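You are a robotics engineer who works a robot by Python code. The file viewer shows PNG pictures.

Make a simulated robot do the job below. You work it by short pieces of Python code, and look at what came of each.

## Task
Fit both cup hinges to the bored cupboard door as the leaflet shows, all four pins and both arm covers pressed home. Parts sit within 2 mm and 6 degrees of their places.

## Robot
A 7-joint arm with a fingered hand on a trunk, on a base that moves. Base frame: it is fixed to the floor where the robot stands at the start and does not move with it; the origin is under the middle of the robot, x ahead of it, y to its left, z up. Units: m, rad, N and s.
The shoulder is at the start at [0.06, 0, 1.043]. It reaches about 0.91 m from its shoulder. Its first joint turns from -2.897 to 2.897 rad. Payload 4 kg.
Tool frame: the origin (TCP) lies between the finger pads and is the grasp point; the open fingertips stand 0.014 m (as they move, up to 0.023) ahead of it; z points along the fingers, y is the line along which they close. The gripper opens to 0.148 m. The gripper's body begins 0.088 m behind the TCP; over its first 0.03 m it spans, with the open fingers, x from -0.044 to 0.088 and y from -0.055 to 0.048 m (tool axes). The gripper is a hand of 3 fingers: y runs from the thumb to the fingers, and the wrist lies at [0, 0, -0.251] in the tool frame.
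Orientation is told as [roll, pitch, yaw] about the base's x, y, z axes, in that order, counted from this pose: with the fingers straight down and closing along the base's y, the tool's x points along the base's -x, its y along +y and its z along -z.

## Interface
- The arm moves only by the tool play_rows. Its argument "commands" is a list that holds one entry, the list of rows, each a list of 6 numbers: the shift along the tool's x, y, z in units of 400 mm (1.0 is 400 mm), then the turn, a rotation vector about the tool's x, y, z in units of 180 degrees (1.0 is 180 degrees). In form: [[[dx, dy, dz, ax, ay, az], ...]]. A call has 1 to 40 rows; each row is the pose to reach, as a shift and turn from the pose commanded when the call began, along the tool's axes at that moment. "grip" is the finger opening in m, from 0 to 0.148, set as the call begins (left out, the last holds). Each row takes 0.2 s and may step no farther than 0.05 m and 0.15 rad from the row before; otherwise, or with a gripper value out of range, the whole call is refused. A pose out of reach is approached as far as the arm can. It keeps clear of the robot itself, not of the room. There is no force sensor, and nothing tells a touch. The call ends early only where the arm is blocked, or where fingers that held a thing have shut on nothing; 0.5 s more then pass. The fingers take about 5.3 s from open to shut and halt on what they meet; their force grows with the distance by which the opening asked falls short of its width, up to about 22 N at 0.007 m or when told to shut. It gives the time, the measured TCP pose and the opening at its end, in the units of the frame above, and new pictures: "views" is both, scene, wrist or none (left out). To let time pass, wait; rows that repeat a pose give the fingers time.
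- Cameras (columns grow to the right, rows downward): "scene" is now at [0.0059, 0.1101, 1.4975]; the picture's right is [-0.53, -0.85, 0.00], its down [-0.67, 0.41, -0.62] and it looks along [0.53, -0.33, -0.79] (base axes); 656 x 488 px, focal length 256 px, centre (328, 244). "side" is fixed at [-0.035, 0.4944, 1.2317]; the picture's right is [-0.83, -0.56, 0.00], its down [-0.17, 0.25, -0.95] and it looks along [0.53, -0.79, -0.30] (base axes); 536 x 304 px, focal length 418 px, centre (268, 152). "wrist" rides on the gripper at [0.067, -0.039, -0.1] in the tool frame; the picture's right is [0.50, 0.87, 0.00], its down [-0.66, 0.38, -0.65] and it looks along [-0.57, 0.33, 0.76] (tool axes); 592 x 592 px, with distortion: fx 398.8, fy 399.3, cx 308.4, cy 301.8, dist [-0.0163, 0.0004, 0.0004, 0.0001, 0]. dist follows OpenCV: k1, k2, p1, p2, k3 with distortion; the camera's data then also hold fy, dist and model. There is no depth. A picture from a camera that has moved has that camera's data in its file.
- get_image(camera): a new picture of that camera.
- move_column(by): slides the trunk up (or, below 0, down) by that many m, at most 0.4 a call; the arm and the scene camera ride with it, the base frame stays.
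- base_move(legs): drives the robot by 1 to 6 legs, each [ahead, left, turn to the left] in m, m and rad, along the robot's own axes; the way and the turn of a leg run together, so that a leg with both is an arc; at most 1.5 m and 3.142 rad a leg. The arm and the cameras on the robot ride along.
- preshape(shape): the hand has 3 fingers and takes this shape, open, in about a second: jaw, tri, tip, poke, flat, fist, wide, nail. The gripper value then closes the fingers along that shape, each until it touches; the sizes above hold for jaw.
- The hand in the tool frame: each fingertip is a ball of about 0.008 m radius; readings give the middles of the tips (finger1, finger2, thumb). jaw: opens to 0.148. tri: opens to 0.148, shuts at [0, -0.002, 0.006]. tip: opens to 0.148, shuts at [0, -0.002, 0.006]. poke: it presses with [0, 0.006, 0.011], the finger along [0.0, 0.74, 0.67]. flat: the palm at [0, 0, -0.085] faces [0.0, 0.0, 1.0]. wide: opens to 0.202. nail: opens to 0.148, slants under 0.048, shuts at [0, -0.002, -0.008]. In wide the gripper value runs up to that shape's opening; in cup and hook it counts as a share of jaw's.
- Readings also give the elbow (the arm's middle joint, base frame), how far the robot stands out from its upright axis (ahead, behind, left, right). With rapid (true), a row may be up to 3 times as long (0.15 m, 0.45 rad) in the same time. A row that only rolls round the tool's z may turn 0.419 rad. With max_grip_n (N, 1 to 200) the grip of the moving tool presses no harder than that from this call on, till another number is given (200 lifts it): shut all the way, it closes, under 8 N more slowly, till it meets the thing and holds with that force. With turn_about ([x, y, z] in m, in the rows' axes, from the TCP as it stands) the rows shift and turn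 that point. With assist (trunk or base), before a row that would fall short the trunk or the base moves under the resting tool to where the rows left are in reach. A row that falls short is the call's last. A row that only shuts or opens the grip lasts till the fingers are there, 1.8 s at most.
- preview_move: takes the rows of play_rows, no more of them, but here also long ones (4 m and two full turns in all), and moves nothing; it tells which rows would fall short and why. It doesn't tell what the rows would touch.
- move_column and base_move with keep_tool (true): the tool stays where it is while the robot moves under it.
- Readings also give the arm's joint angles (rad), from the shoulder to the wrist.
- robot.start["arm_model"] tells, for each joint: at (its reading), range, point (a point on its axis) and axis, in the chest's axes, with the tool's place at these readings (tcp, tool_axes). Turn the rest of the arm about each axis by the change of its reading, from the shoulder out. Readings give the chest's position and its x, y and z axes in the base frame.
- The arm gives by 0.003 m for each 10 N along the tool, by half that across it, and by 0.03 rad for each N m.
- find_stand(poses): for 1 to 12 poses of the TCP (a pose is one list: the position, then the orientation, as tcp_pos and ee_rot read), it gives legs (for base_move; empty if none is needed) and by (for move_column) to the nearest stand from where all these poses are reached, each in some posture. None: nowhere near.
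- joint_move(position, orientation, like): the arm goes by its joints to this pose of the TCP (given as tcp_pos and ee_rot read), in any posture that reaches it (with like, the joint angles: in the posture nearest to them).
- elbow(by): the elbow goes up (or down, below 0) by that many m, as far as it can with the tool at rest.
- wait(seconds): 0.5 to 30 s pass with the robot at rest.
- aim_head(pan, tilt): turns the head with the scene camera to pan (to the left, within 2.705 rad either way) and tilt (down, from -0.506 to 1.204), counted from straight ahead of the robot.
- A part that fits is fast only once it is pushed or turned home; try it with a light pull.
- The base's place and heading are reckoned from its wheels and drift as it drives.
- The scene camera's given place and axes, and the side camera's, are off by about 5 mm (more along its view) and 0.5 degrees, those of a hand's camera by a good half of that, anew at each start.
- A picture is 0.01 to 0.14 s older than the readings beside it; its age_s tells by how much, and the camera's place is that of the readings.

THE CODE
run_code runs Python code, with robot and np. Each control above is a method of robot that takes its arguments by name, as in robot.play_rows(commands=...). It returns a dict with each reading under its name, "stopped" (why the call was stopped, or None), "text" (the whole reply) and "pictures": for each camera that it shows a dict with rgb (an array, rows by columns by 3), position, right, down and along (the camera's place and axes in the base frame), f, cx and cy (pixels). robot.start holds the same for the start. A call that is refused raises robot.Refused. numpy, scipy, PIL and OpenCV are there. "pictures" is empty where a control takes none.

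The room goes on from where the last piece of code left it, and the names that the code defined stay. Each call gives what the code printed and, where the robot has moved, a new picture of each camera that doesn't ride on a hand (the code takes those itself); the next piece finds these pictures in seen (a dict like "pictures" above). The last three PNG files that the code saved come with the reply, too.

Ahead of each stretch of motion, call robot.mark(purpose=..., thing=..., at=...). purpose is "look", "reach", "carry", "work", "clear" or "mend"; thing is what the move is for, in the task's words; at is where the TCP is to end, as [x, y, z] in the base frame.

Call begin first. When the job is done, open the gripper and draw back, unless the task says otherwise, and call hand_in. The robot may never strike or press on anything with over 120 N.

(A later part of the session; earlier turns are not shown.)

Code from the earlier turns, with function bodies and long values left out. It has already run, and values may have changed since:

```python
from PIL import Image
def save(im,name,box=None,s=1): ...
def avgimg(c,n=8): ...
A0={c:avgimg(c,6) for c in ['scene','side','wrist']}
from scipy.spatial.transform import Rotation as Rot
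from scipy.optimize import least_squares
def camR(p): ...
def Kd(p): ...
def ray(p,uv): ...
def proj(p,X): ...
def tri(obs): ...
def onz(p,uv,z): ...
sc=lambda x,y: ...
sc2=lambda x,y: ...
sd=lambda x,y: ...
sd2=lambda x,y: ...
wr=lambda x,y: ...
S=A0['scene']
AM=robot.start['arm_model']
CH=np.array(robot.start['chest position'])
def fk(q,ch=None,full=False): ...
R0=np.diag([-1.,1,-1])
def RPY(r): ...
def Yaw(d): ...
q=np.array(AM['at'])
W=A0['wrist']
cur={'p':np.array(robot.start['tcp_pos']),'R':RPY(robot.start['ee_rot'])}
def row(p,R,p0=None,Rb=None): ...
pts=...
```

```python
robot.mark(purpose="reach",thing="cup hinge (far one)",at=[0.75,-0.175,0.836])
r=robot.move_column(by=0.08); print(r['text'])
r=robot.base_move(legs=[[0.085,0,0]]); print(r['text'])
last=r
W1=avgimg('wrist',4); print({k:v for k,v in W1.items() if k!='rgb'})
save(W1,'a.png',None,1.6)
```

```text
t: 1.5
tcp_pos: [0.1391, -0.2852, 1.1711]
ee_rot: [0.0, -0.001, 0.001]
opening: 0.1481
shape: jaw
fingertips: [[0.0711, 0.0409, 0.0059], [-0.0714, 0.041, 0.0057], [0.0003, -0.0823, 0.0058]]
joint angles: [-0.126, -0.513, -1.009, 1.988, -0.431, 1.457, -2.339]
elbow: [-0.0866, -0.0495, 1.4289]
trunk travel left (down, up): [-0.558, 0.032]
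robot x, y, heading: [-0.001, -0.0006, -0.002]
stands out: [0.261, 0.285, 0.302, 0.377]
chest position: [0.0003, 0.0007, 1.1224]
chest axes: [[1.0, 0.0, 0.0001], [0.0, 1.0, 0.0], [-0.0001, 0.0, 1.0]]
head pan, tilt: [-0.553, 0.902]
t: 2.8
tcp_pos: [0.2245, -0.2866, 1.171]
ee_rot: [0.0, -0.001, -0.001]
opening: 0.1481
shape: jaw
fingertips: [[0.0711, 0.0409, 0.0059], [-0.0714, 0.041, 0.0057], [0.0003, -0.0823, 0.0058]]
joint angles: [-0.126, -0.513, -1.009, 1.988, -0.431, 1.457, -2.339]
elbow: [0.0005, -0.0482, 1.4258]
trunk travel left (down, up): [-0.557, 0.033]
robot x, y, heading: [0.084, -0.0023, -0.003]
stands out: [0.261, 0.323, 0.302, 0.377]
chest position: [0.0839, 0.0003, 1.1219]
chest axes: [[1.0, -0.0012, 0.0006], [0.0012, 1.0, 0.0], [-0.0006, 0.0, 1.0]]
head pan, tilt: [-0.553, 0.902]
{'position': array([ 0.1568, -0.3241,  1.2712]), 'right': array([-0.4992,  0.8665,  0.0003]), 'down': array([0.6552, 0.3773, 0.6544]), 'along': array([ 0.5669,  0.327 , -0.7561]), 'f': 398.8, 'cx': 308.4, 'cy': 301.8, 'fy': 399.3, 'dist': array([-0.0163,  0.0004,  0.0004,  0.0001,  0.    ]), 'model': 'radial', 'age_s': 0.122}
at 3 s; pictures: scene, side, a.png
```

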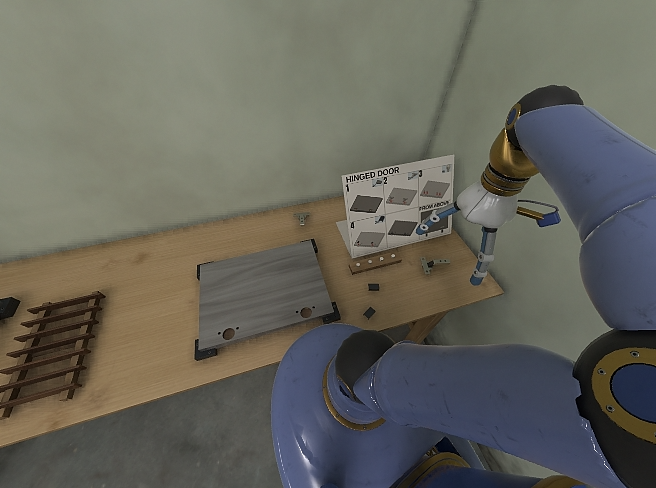

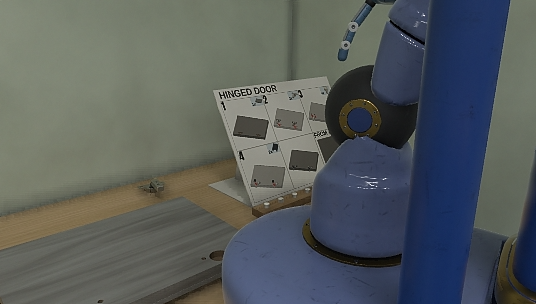

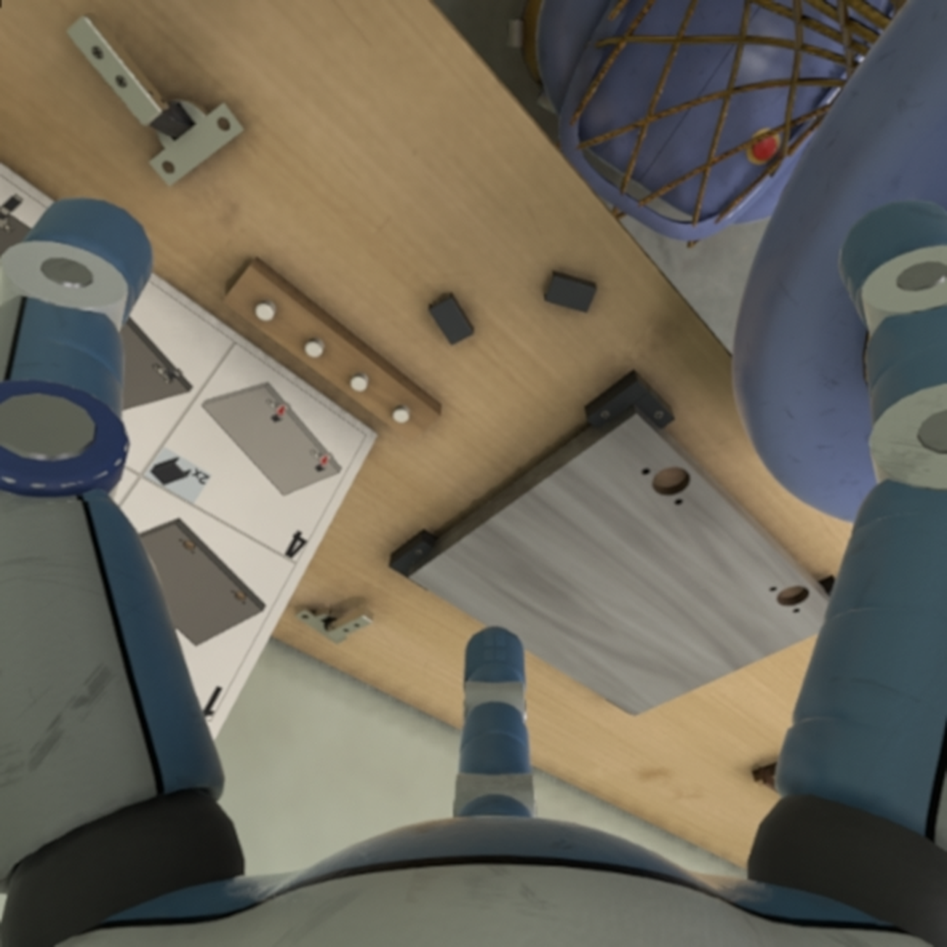

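```python
from scipy.spatial.transform import Slerp
cur={'p':np.array([0.2243,-0.2860,1.1710]),'R':RPY([0,-0.0005,0])}
LOG=[]
def path_rows(wps,v=0.04,w=0.12,blend=0.04,ease=True,nmin=1):
    P=[cur['p']]+[np.array(p,float) for p,_ in wps]; Rs=[cur['R']]+[R for _,R in wps]
    # dense 6D path (rotvec relative to the start), corners rounded
    X=[np.r_[p,Rot.from_matrix(Rs[0].T@R).as_rotvec()] for p,R in zip(P,Rs)]
    D=[X[0]]
    for i in range(1,len(X)):
        if i<len(X)-1 and blend>0:
            l0=np.linalg.norm(X[i][:3]-X[i-1][:3])+1e-9;l1=np.linalg.norm(X[i+1][:3]-X[i][:3])+1e-9
            a=X[i]+(X[i-1]-X[i])*min(0.5,blend/l0);b=X[i]+(X[i+1]-X[i])*min(0.5,blend/l1)
            s=D[-1]
            D+= [s+(a-s)*t for t in np.linspace(0,1,30)[1:]]
            D+= [(1-t)**2*a+2*t*(1-t)*X[i]+t*t*b for t in np.linspace(0,1,30)[1:]]
        else:
            s=D[-1];D+=[s+(X[i]-s)*t for t in np.linspace(0,1,30)[1:]]
    D=np.array(D);d=np.diff(D,axis=0)
    c=np.r_[0,np.cumsum(np.maximum(np.linalg.norm(d[:,:3],axis=1)/v,np.linalg.norm(d[:,3:],axis=1)/w)+1e-9)]
    n=max(nmin,int(np.ceil(c[-1]-1e-4)))
    wt=np.ones(n)
    if ease and n>=3: wt=np.r_[0.5,np.ones(n-1),0.5]
    s=np.cumsum(wt)/wt.sum()*c[-1]
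    Y=np.array([np.interp(s,c,D[:,k]) for k in range(6)]).T
    return [row(y[:3],Rs[0]@Rot.from_rotvec(y[3:]).as_matrix()) for y in Y]
def brief(r):
    print('t',r['t'],'tcp',r['tcp_pos'],'rot',np.degrees(r['ee_rot']).round(2),'open',r['opening'],'stopped',r['stopped'])
    print('  cmd',cur['p'],'tips',r['fingertips'],'q',r['joint angles'],'chest',r['chest position'])
def go(wps,grip=None,hold=0,v=0.04,w=0.12,blend=0.04,ease=True,preview=False,nmin=1,**kw):
    global last
    rows=path_rows(wps,v,w,blend,ease,nmin); rows+= [rows[-1]]*hold
    pv=robot.preview_move(commands=[rows])['text']
    if preview or not pv.startswith('every row'):
        print(len(rows),pv); 
        if preview: return
        raise RuntimeError('not in reach')
    if grip is not None: kw['grip']=grip
    r=robot.play_rows(commands=[rows],**kw); last=r
    cur['p']=np.array(wps[-1][0],float);cur['R']=wps[-1][1]
    brief(r)
    if r['stopped']: print(r['text'])
    return r
def gripto(g,n=1,**kw):
    global last
    r=robot.play_rows(commands=[[[0]*6]*n],grip=g,**kw); last=r; brief(r); return r
V={}
def snap(name,n=4):
    p=avgimg('wrist',n); p['r']={k:v for k,v in last.items() if k not in('pictures','text')}; p['cmd']=(cur['p'].copy(),cur['R'].copy()); V[name]=p; return p
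robot.mark(purpose="reach",thing="cup hinge (far one)",at=[0.745,-0.172,0.915])
go([([0.50,-0.16,1.03],Yaw(-15)),([0.745,-0.172,0.915],Yaw(-27))],grip=0.065,blend=0.12,v=0.045)
p=snap('A1'); save(p,'a.png',None,1.7)
```

```text
t 6.4 tcp [0.744, -0.1737, 0.9157] rot [  0.     0.06 -27.04] open 0.065 stopped None
  cmd [ 0.745 -0.172  0.915] tips [[0.0347, 0.0201, 0.0057], [-0.0353, 0.0199, 0.0059], [0.0001, -0.0399, 0.0059]] q [0.014, 1.138, -0.653, 0.909, 0.616, 1.255, -1.641] chest [0.0836, -0.0005, 1.123]
at 6 s; pictures: scene, side, a.png
```

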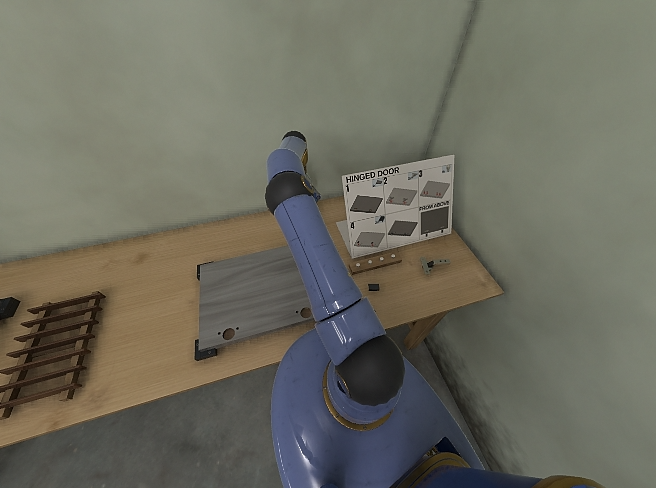

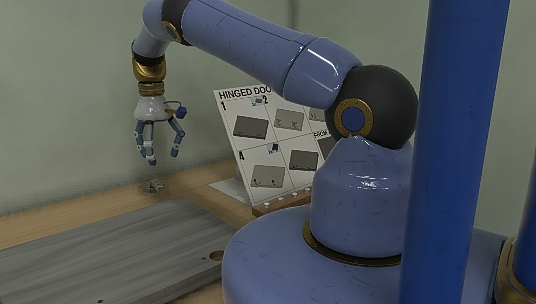

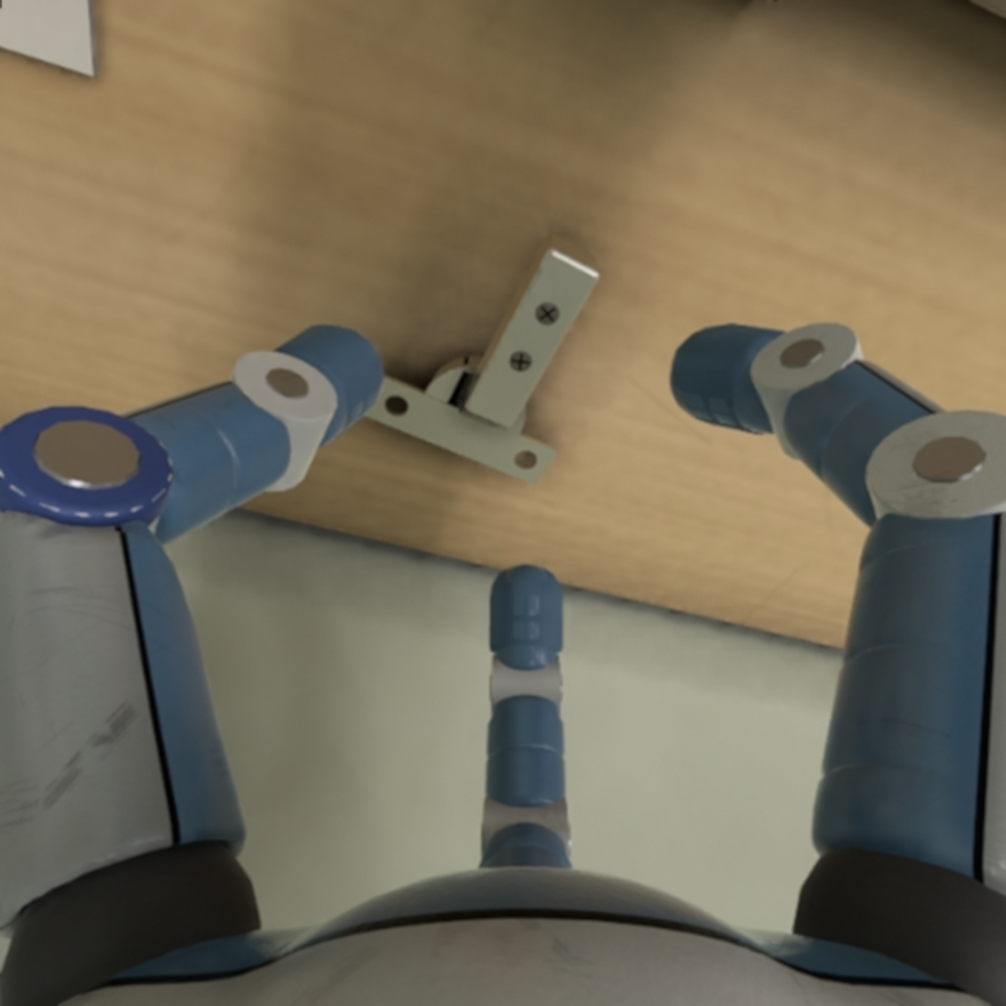

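```python
from PIL import ImageDraw
def zoom(p,name,box,s,marks=None,lines=None,grid=True,gain=1.0):
    a=np.clip(np.asarray(p['rgb'],float)*gain,0,255).astype(np.uint8)
    I=Image.fromarray(a).crop(box); I=I.resize((int(I.width*s),int(I.height*s)),Image.BICUBIC)
    d=ImageDraw.Draw(I)
    T=lambda uv:((uv[0]-box[0])*s,(uv[1]-box[1])*s)
    if marks is not None:
        for uv in marks:
            x,y=T(uv); d.line([x-6,y,x+6,y],fill=(255,0,0));d.line([x,y-6,x,y+6],fill=(255,0,0))
    if lines is not None:
        cols=[(255,0,0),(0,255,0),(255,255,0),(0,255,255),(255,0,255)]
        for L in lines:
            col=cols[0]
            if isinstance(L,tuple): L,ci=L; col=cols[ci]
            d.line([T(uv) for uv in L],fill=col)
    I.save(name)
zoom(V['A1'],'a.png',(200,135,365,300),6)
zoom(W1,'b.png',(30,0,165,130),8)
print({k:v for k,v in V['A1'].items() if k not in('rgb','r')})
```

```text
{'position': array([ 0.6669, -0.1756,  1.0141]), 'right': array([-0.0491,  0.9988,  0.0001]), 'down': array([0.7562, 0.0371, 0.6534]), 'along': array([ 0.6525,  0.0321, -0.757 ]), 'f': 398.8, 'cx': 308.4, 'cy': 301.8, 'fy': 399.3, 'dist': array([-0.0163,  0.0004,  0.0004,  0.0001,  0.    ]), 'model': 'radial', 'age_s': 0.133, 'cmd': (array([ 0.745, -0.172,  0.915]), array([[-0.891,  0.454,  0.   ],
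       [ 0.454,  0.891,  0.   ],
       [ 0.   ,  0.   , -1.   ]]))}
at 6 s; pictures: a.png, b.png
```

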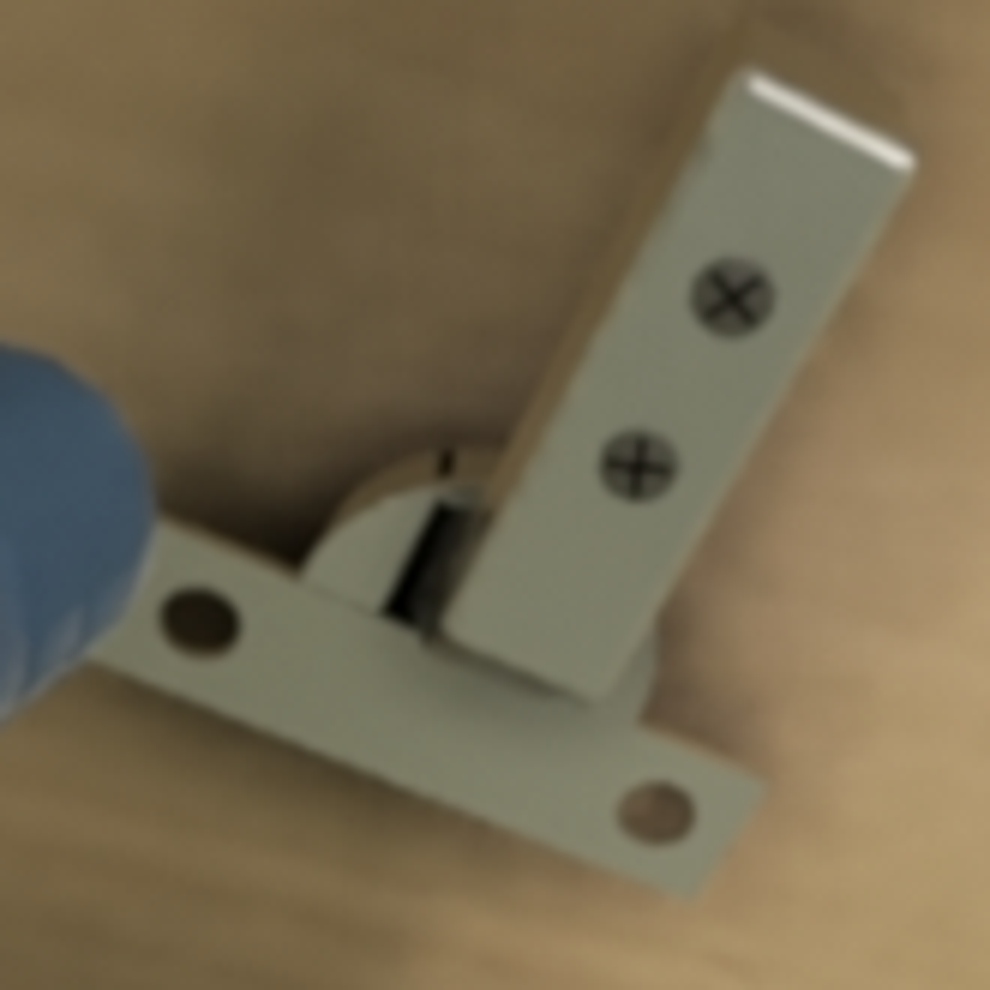

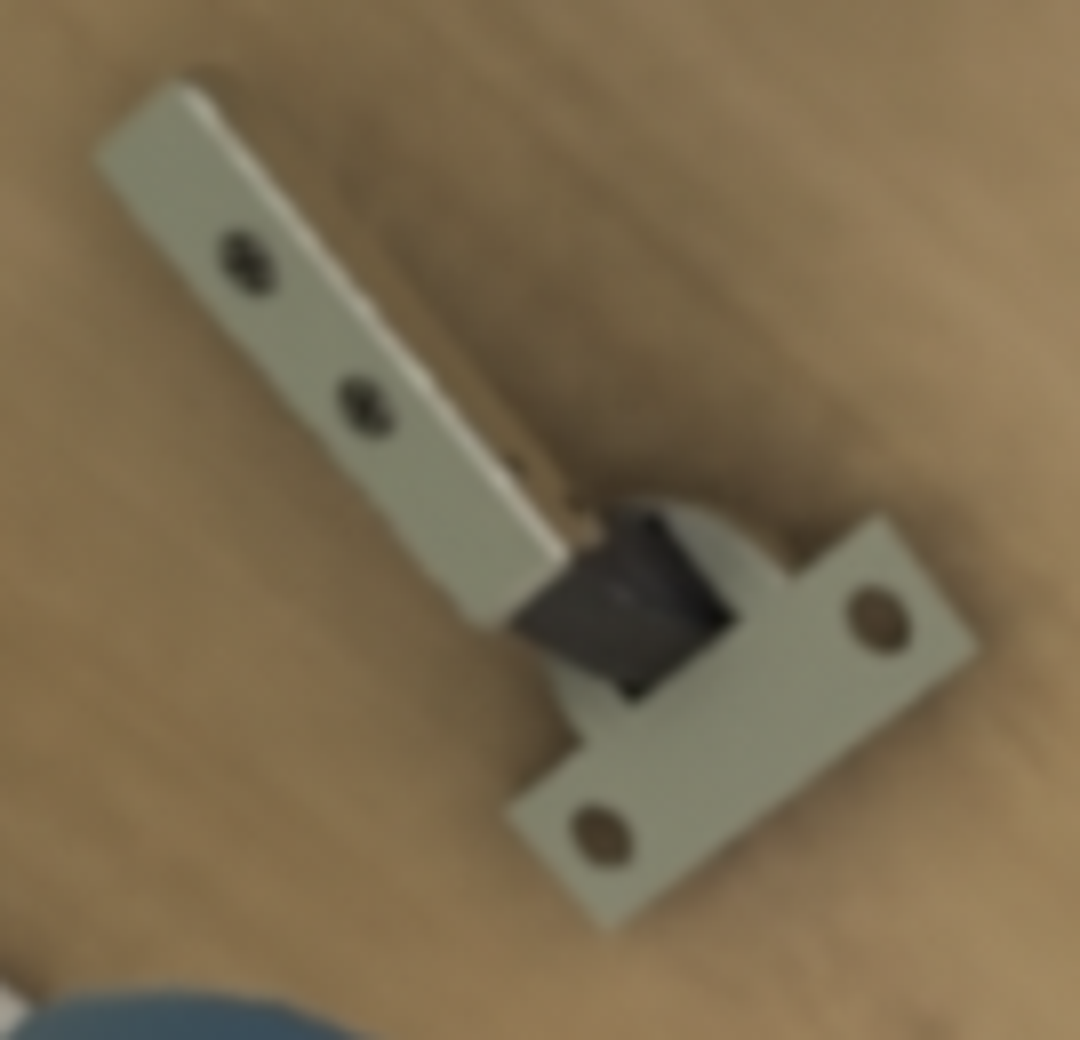

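```python
a1=lambda x,y:np.array([200+x/6,135+y/6]); w1=lambda x,y:np.array([30+x/8,y/8])
# hinge frame: u along arm to free end, v = z cross u, origin cup centre on flange top
def hpts(m):
    fa,f0,f1,aw,u0,u1,h,s0,s1=m
    return {'h+':[-.0095,.026,0],'h-':[-.0095,-.026,0],'f0+':[f0,fa,0],'f0-':[f0,-fa,0],'f1+':[f1,fa,0],'f1-':[f1,-fa,0],
     'a0+':[u0,aw,h-.0003],'a0-':[u0,-aw,h-.0003],'a1+':[u1,aw,h-.0003],'a1-':[u1,-aw,h-.0003],'s0':[s0,0,h],'s1':[s1,0,h]}
obsA={'h+':a1(200,624),'h-':a1(656,814),'f1-':a1(767,787),'f0-':a1(692,902),'a0+':a1(440,630),'a0-':a1(600,702),'a1+':a1(744,66),'a1-':a1(919,159),'s0':a1(639,466),'s1':a1(733,298)}
obsB={'h+':w1(602,836),'h-':w1(879,620),'f1+':w1(503,813),'f0+':w1(606,936),'f1-':w1(882,511),'f0-':w1(982,647),'a0+':w1(483,636),'a0-':w1(572,555),'a1+':w1(90,156),'a1-':w1(186,73),'s0':w1(366,407),'s1':w1(247,263)}
def Rz(a): return Rot.from_euler('z',a).as_matrix()
def res(x):
    M=hpts(x[:9]);r=[]
    for obs,p,ps in((obsA,V['A1'],x[9:13]),(obsB,W1,x[13:17])):
        for k,uv in obs.items(): r+=list(proj(p,ps[:3]+Rz(ps[3])@np.array(M[k]))[0]-uv)
    return np.array(r)
s=least_squares(res,[.035,-.02,0,.008,.01,.07,.025,.035,.05,.79,-.19,.81,2.67,.34,-.46,.81,4.0])
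print(s.x[:9]*1000,s.x[9:12],np.degrees(s.x[12]),s.x[13:16],np.degrees(s.x[16]),np.std(s.fun)); print(s.fun.round(1))
HM=s.x[:9].copy(); hA=s.x[9:13].copy(); hB=s.x[13:17].copy()
# check fingertips projection
p=V['A1']; Rt=RPY(p['r']['ee_rot']); 
tp=np.array(p['position'])-Rt@np.array([0.067,-0.039,-0.1])
def circ3(c,r,n,N=40):
    n=np.array(n,float);n/=np.linalg.norm(n);a=np.cross(n,[0.3,0.5,0.81]);a/=np.linalg.norm(a);b=np.cross(n,a)
    t=np.linspace(0,2*np.pi,N);return np.array(c)+r*(np.outer(np.cos(t),a)+np.outer(np.sin(t),b))
L=[proj(p,circ3(tp+Rt@np.array(f),0.008,tp+Rt@np.array(f)-p['position'])) for f in p['r']['fingertips']]
zoom(p,'a.png',(140,160,480,420),3.5,lines=L)
```

```text
[ 35.2684 -18.6608  -0.7749   8.0386  14.3836  71.4532  22.9391  37.8451  54.8957] [ 0.8005 -0.1874  0.8056] 155.6883323761089 [ 0.343  -0.4511  0.8062] 240.00189986248353 0.30112213598736426
[-0.2  0.  -0.2 -0.2  0.4 -0.1 -0.1  0.2  0.3  0.5  0.1 -0.2 -0.2  0.2  0.4  0.4 -0.2 -0.5 -0.1 -0.4 -0.1  0.1 -0.  -0.   0.1  0.1  0.  -0.3 -0.   0.3 -0.1
 -0.  -0.1 -0.5 -0.   0.3 -0.2  0.3 -0.8 -0.2  0.7  0.   0.7 -0.1]
at 6 s; pictures: a.png
```

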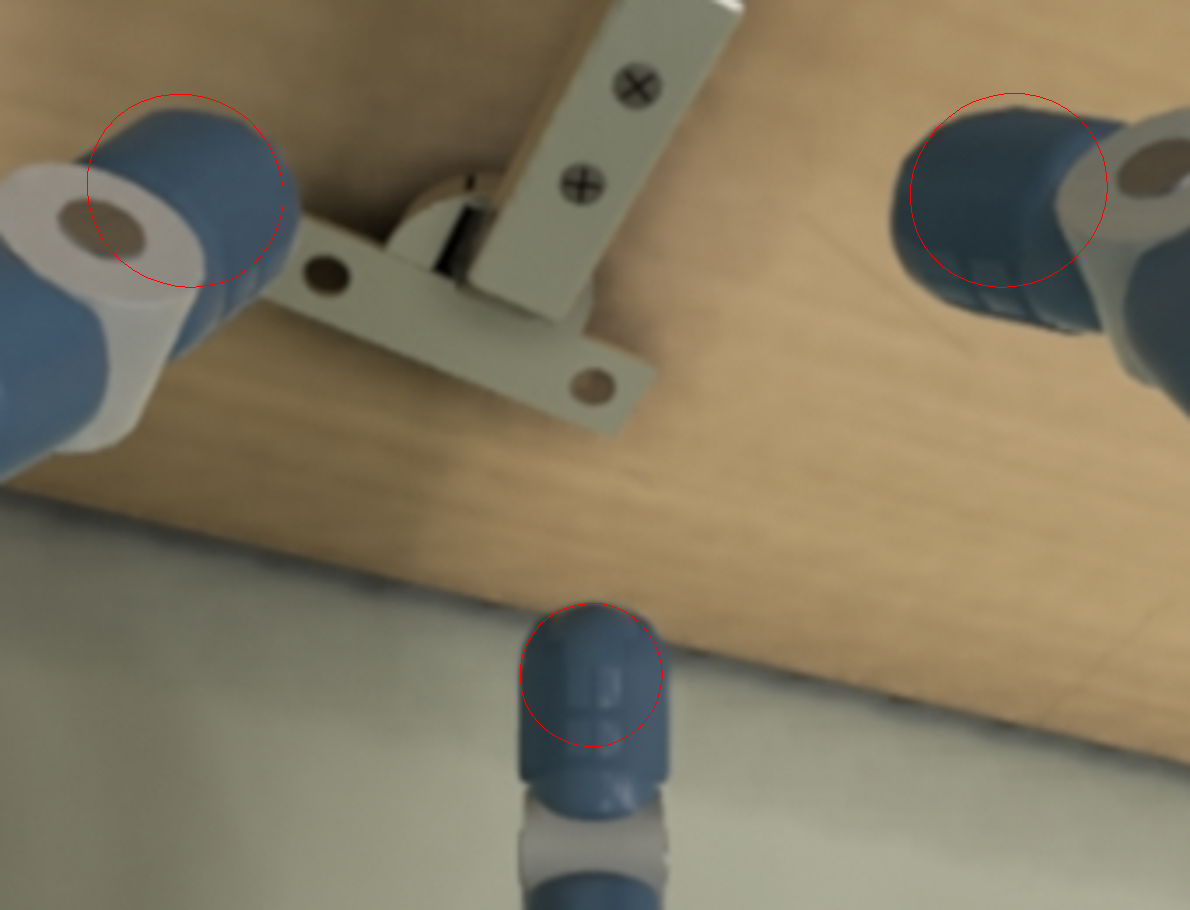

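```python
CT=np.array([0.0671,-0.03875,-0.1])
c30,s30=np.cos(np.pi/6),0.5; tl=np.arccos(0.7570)
RC=np.array([[s30,c30,0],[-c30*np.cos(tl),s30*np.cos(tl),-np.sin(tl)],[-c30*np.sin(tl),s30*np.sin(tl),np.cos(tl)]]).T
CAL=np.zeros(6)
def toolcam(p,cal=None):
    cal=CAL if cal is None else cal
    R=RC@Rot.from_rotvec(cal[3:]).as_matrix(); q=dict(p); q.update(position=CT+cal[:3],right=R[:,0],down=R[:,1],along=R[:,2]); return q
def toolpose(p):
    Rt=camR(p)@RC.T; return np.array(p['position'])-Rt@CT,Rt
def wcam(p,cal=None):
    t,Rt=toolpose(p); c=toolcam(p,cal); q=dict(p); q.update(position=t+Rt@c['position'],right=Rt@c['right'],down=Rt@c['down'],along=Rt@c['along']); return q
def tiplines(p,tips,cal=None,r=0.008):
    c=toolcam(p,cal); return [proj(c,circ3(f,r,np.array(f)-c['position'])) for f in tips]
tips0=robot.start['fingertips']
L=tiplines(W1,tips0)
zoom(W1,'a.png',(0,100,120,220),8,lines=L);zoom(W1,'b.png',(472,100,592,220),8,lines=L,gain=1.5);zoom(W1,'c.png',(260,370,360,470),8,lines=L)
print(toolpose(V['A1'])[0],toolpose(W1)[0],toolpose(A0['wrist'])[0])
```

```text
[ 0.7443 -0.1718  0.9141] [ 0.224  -0.2853  1.1713] [ 0.141  -0.2849  1.0901]
at 6 s; pictures: a.png, b.png, c.png
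```

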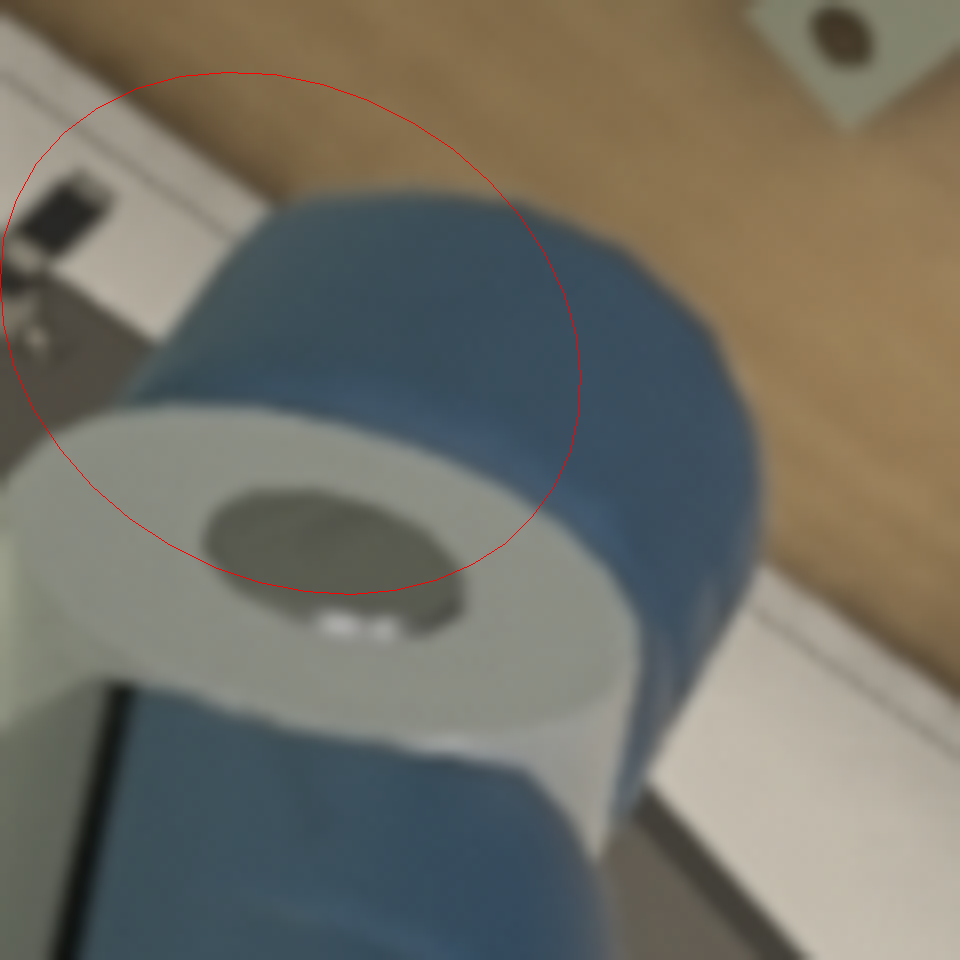

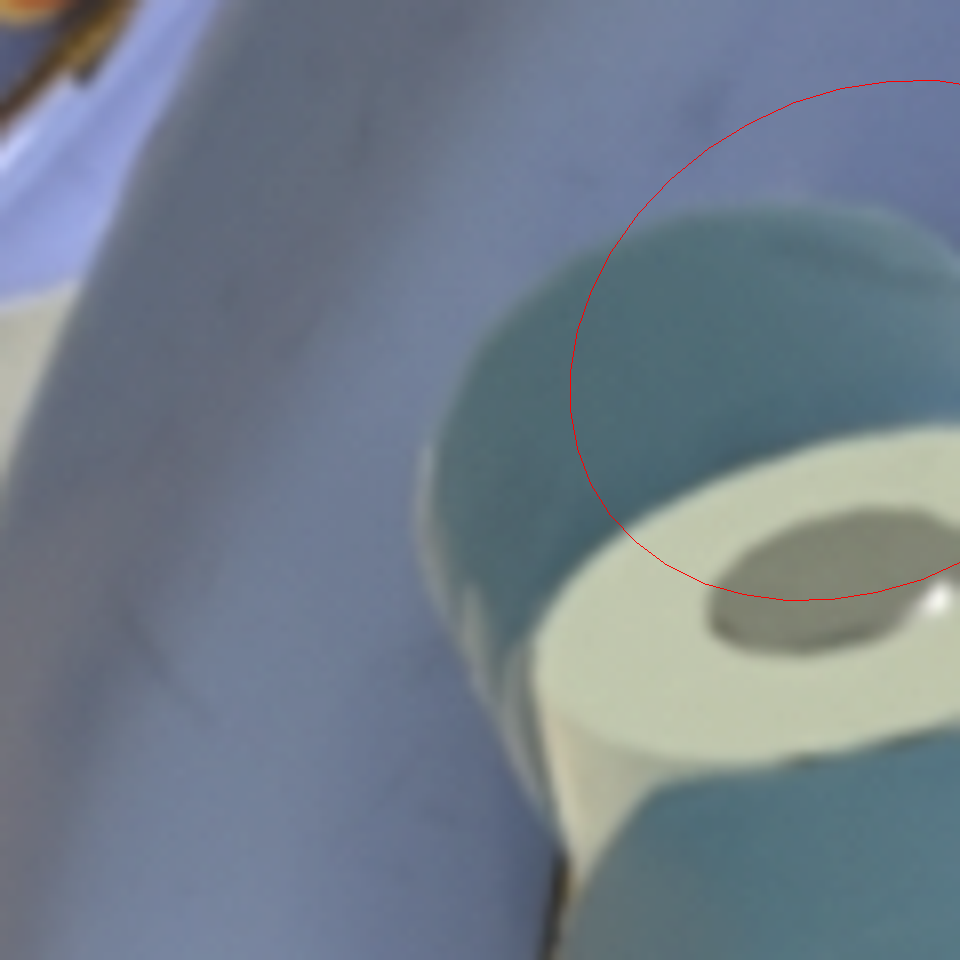

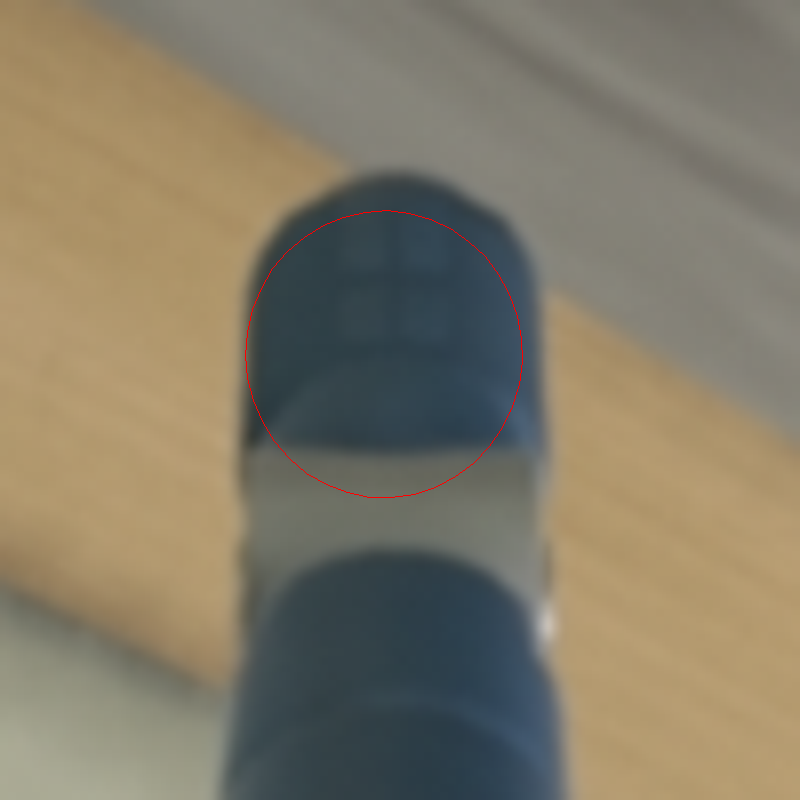

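```python
SIL=[]
def addsil(tip,org,s,pts):
    for x,y in pts: SIL.append((np.array(tip),np.array([org[0]+x/s,org[1]+y/s])))
def symtips(t):
    t=np.array(t); r=np.linalg.norm(t[:,:2],axis=1); D=np.array([[c30,s30],[-c30,s30],[0,-1]]); return np.c_[D*r.mean(),np.full(3,t[:,2].mean())]
t0=symtips(tips0); t1=symtips(V['A1']['r']['fingertips'])
addsil(t0[2],(0,100),8,[(300,197),(420,188),(530,205),(625,245),(710,325),(757,430),(760,520)])
addsil(t0[0],(472,100),8,[(890,210),(780,202),(660,222),(560,265),(480,335),(425,440),(417,520)])
addsil(t0[1],(260,370),8,[(397,170),(300,205),(255,265),(500,207),(535,265)])
addsil(t1[2],(140,160),3.5,[(180,109),(240,122),(280,160),(300,205),(292,255)])
addsil(t1[0],(140,160),3.5,[(1015,107),(950,120),(905,158),(892,215),(905,268)])
addsil(t1[1],(140,160),3.5,[(594,603),(540,620),(521,660),(645,618),(667,660)])
def silres(cal,r):
    c=toolcam(W1,cal);o=[]
    for tip,uv in SIL:
        a,v=ray(c,uv); o.append(np.linalg.norm(np.cross(tip-a,v))-r)
    return np.array(o)
f=lambda x:np.r_[silres(x[:6],x[6])/0.0003,x[:3]/0.004,x[3:6]/0.005,(x[6]-0.008)/0.0005]
s=least_squares(f,np.r_[np.zeros(6),0.008],x_scale=1e-3); print(s.x*1000, (silres(s.x[:6],s.x[6])*1000).round(1)); print(np.sqrt(np.diag(np.linalg.inv(s.jac.T@s.jac)))*1000, RC.T@s.x[:3])
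CAL=s.x[:6].copy()
def res(x):
    M=hpts(x[:9]);r=[]
    for obs,p,ps in((obsA,wcam(V['A1']),x[9:13]),(obsB,wcam(W1),x[13:17])):
        for k,uv in obs.items(): r+=list(proj(p,ps[:3]+Rz(ps[3])@np.array(M[k]))[0]-uv)
    return np.array(r)
s=least_squares(res,np.r_[HM,hA,hB])
print(s.x[:9]*1000,s.x[9:12],np.degrees(s.x[12]),s.x[13:16],np.degrees(s.x[16]),np.std(s.fun))
HM=s.x[:9].copy(); hA=s.x[9:13].copy(); hB=s.x[13:17].copy()
# arm depth: lower corner of free end
c=wcam(V['A1'])
for d in (0.008,0.010,0.012,0.014): print(d,(proj(c,[hA[:3]+Rz(hA[3])@np.array([HM[5],sg*HM[3],HM[6]-d]) for sg in(1,-1)])-[200,135])*6)
```

```text
[ 4.3436 -3.0775 -6.7894  3.1587  0.0282 -1.2926  8.5104] [ 0.4 -0.2 -0.2  0.1  0.3  0.3  0.4  0.2 -0.5 -0.6 -0.2  0.2  0.5  0.7 -0.   0.1  0.4  0.5  0.5  0.7 -0.1 -0.7 -0.6 -0.5  1.1  0.2 -0.2 -0.8 -0.4 -1.2 -0.2
  0.1 -0.2  0.2]
[0.378  0.5358 0.3471 2.2322 3.6985 1.8495 0.096 ] [-0.0005  0.0004 -0.0086]
[ 35.2404 -18.6145  -0.7416   8.0377  14.3517  71.3988  23.0795  37.7955  54.8404] [ 0.7947 -0.1882  0.8119] 155.71608533373933 [ 0.3377 -0.455   0.813 ] 240.08807358301829 0.29607281546516034
0.008 [[739.7655  33.086 ]
 [913.2299 125.0299]]
0.01 [[739.0705  24.5547]
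 [911.1997 115.9804]]
0.012 [[738.3866  16.1592]
 [909.2008 107.0715]]
0.014 [[737.7134   7.8962]
 [907.2324  98.2997]]
at 6 s; pictures: none, as the robot has not moved
```

```python
yaw=np.degrees(hA[3])-180; Rg=Yaw(yaw)
pg=hA[:3]+Rz(hA[3])@np.array([0.040,0,HM[6]-0.0065+0.006])+Rg[:,1]*0.0053
print(pg)
robot.mark(purpose="reach",thing="cup hinge (far one)",at=list(map(float,pg)))
go([(pg+[0,0,0.04],Rg),(pg,Rg)],grip=0.052,v=0.025,blend=0.02)
p=snap('A2'); 
def hinge_lines(c,t,R):
    fa,f0,f1,aw,u0,u1,h,s0,s1=HM
    Ls=[np.array([[f0,fa,0],[f0,-fa,0],[f1,-fa,0],[f1,fa,0],[f0,fa,0]]),np.array([[u0,aw,h],[u0,-aw,h],[u1,-aw,h],[u1,aw,h],[u0,aw,h]]),
        circ3([-.0095,.026,0],.0042,[0,0,1]),circ3([-.0095,-.026,0],.0042,[0,0,1]),circ3([s0,0,h],.0035,[0,0,1]),circ3([s1,0,h],.0035,[0,0,1]),circ3([0,0,0],.0175,[0,0,1])]
    return [proj(c,t+L@R.T) for L in Ls]
zoom(p,'a.png',(130,100,490,460),3,lines=hinge_lines(wcam(p),hA[:3],Rz(hA[3]))); print(toolpose(p)[0])
```

```text
[ 0.7604 -0.1669  0.8345]
t 7.9 tcp [0.7615, -0.1674, 0.833] rot [ -0.23   0.23 -24.18] open 0.052 stopped None
  cmd [ 0.7604 -0.1669  0.8345] tips [[0.029, 0.0171, 0.006], [-0.0298, 0.0168, 0.0062], [-0.0005, -0.0339, 0.0056]] q [0.047, 1.33, -0.63, 0.75, 0.656, 1.206, -1.641] chest [0.0837, -0.0005, 1.1229]
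[ 0.762  -0.1649  0.833 ]
at 8 s; pictures: scene, side, a.png
```

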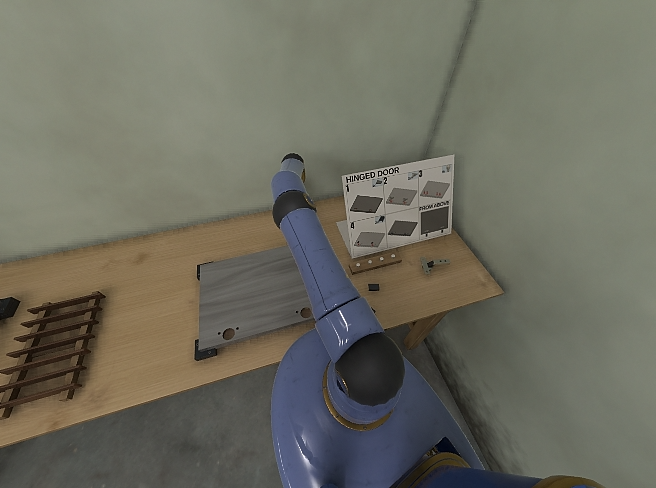

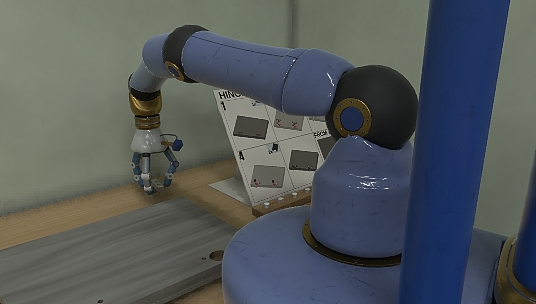

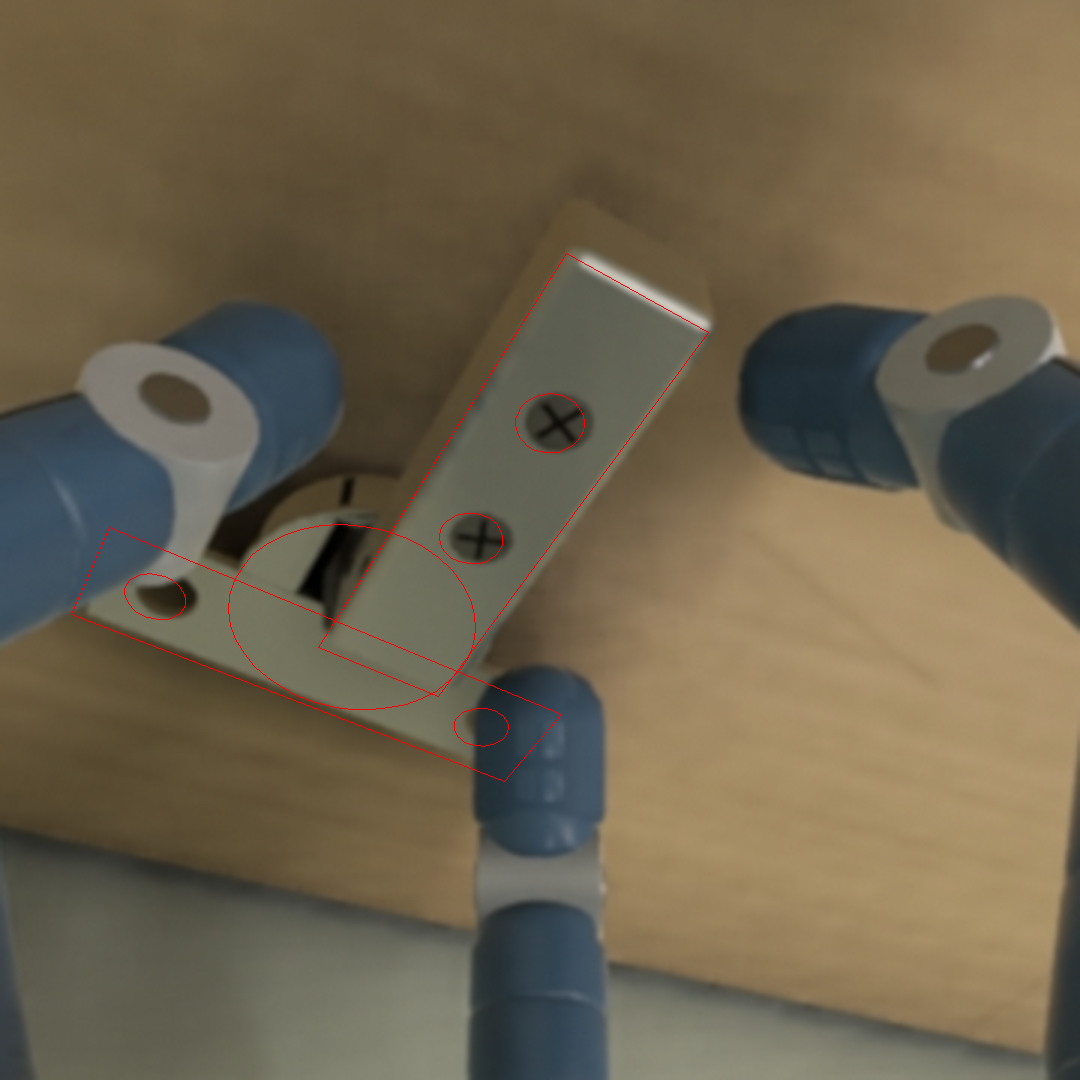

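```python
def hinge_pose(c,obs,t0,Rb,full=True):
    M=hpts(HM)
    def mk(x): return t0+x[:3], Rb@Rot.from_rotvec(x[3:6] if full else [0,0,x[3]]).as_matrix()
    def f(x):
        t,R=mk(x); return np.concatenate([proj(c,t+R@np.array(M[k]))[0]-uv for k,uv in obs.items()])
    s=least_squares(f,np.zeros(6 if full else 4),x_scale=1e-3); t,R=mk(s.x)
    print('t',t,'rot deg',np.degrees(s.x[3:]),'rms',np.std(s.fun).round(2)); return t,R
z3=lambda x,y:np.array([130+x/3,100+y/3])
obsA2={'s0':z3(481,538),'s1':z3(560,422),'a1+':z3(574,246),'a1-':z3(714,324),'a0+':z3(327,641),'h+':z3(167,597)}
RHT=np.diag([1.,-1,-1])
t,R=hinge_pose(toolcam(p),obsA2,np.array([-.04,-.005,.022]),RHT,False)
```

```text
t [-0.0387 -0.0067  0.0215] rot deg [0.5345] rms 0.6
at 8 s; pictures: none, as the robot has not moved
```

```python
pg2=cur['p']+cur['R']@np.array([0.0005,-0.0015,-0.001])
go([(pg2,cur['R'])],grip=0.0,hold=2)
p=snap('A3'); zoom(p,'a.png',(130,100,490,460),3)
```

```text
t 8.9 tcp [0.7582, -0.1672, 0.8345] rot [ -0.23   0.23 -24.18] open 0.028 stopped None
  cmd [ 0.7593 -0.1681  0.8355] tips [[0.02, 0.0122, 0.0055], [-0.0195, 0.0107, 0.0063], [-0.0004, -0.0208, 0.0064]] q [0.045, 1.321, -0.628, 0.768, 0.654, 1.199, -1.648] chest [0.0837, -0.0005, 1.1229]
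at 9 s; pictures: scene, side, a.png
```

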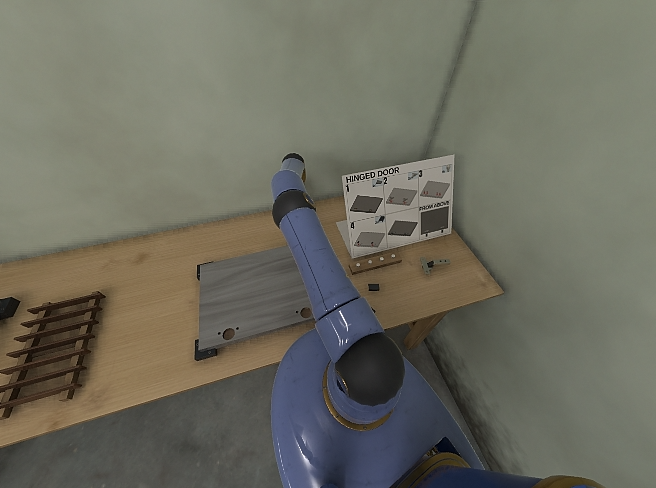

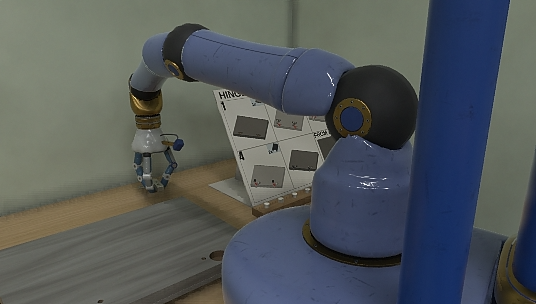

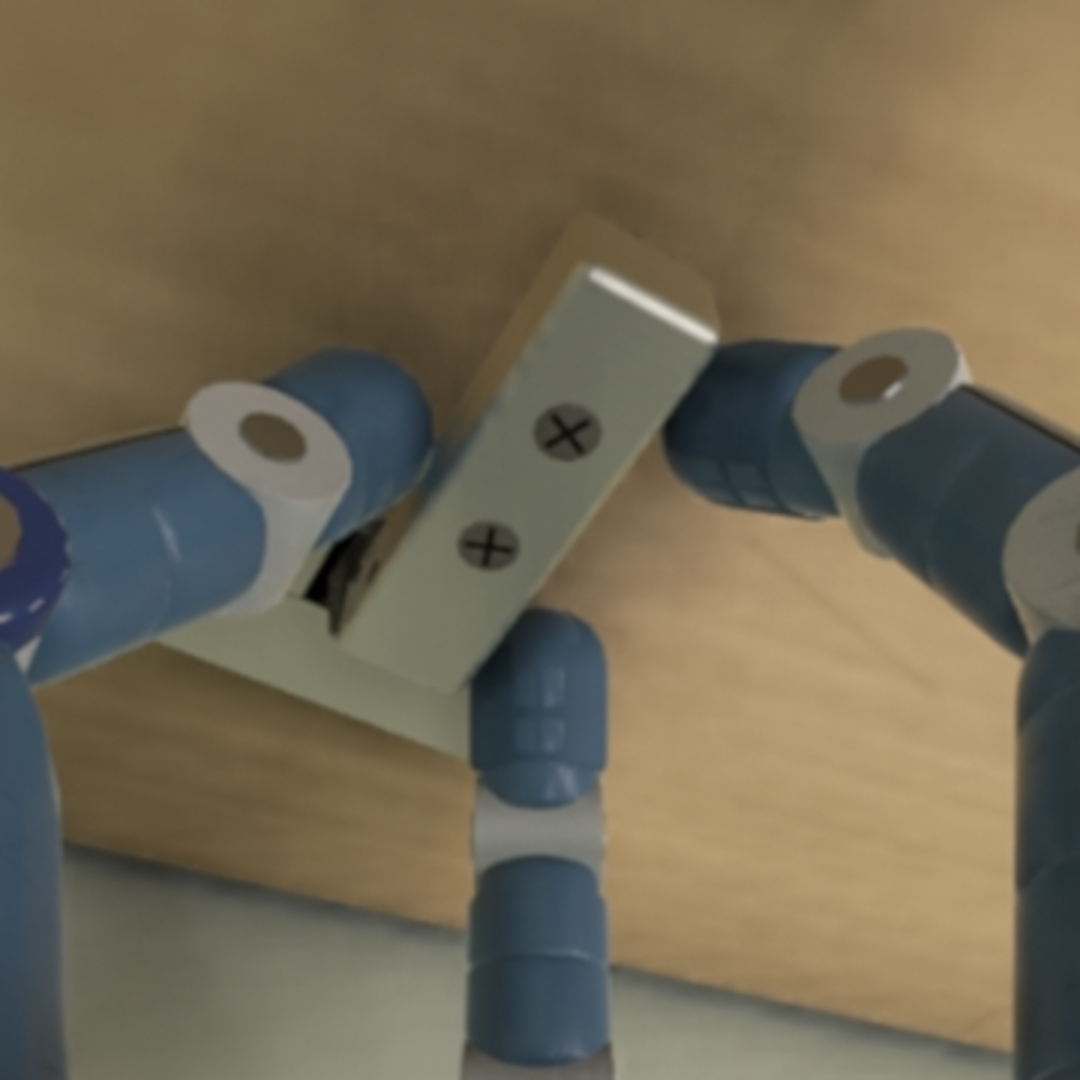

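```python
robot.mark(purpose="carry",thing="cup hinge (far one) to the left bore",at=[0.4235,0.236,0.855])
p0=cur['p'].copy()
go([(p0+[-0.005,0,0.075],cur['R']),([0.3924+0.10,0.1477,0.90],Yaw(-15.1))],v=0.04,blend=0.035)
p=snap('A4'); zoom(p,'a.png',(130,100,490,460),3)
```

```text
t 12.0 tcp [0.4928, 0.1463, 0.9004] rot [ -0.06   0.23 -15.3 ] open 0.0001 stopped None
  cmd [0.4924 0.1477 0.9   ] tips [[0.0043, 0.0023, 0.0066], [-0.008, 0.0032, 0.0057], [-0.0003, -0.0069, 0.0063]] q [-0.979, 0.55, -0.684, 2.149, 0.593, 0.635, -1.429] chest [0.0844, 0.0013, 1.122]
at 12 s; pictures: scene, side, a.png
```

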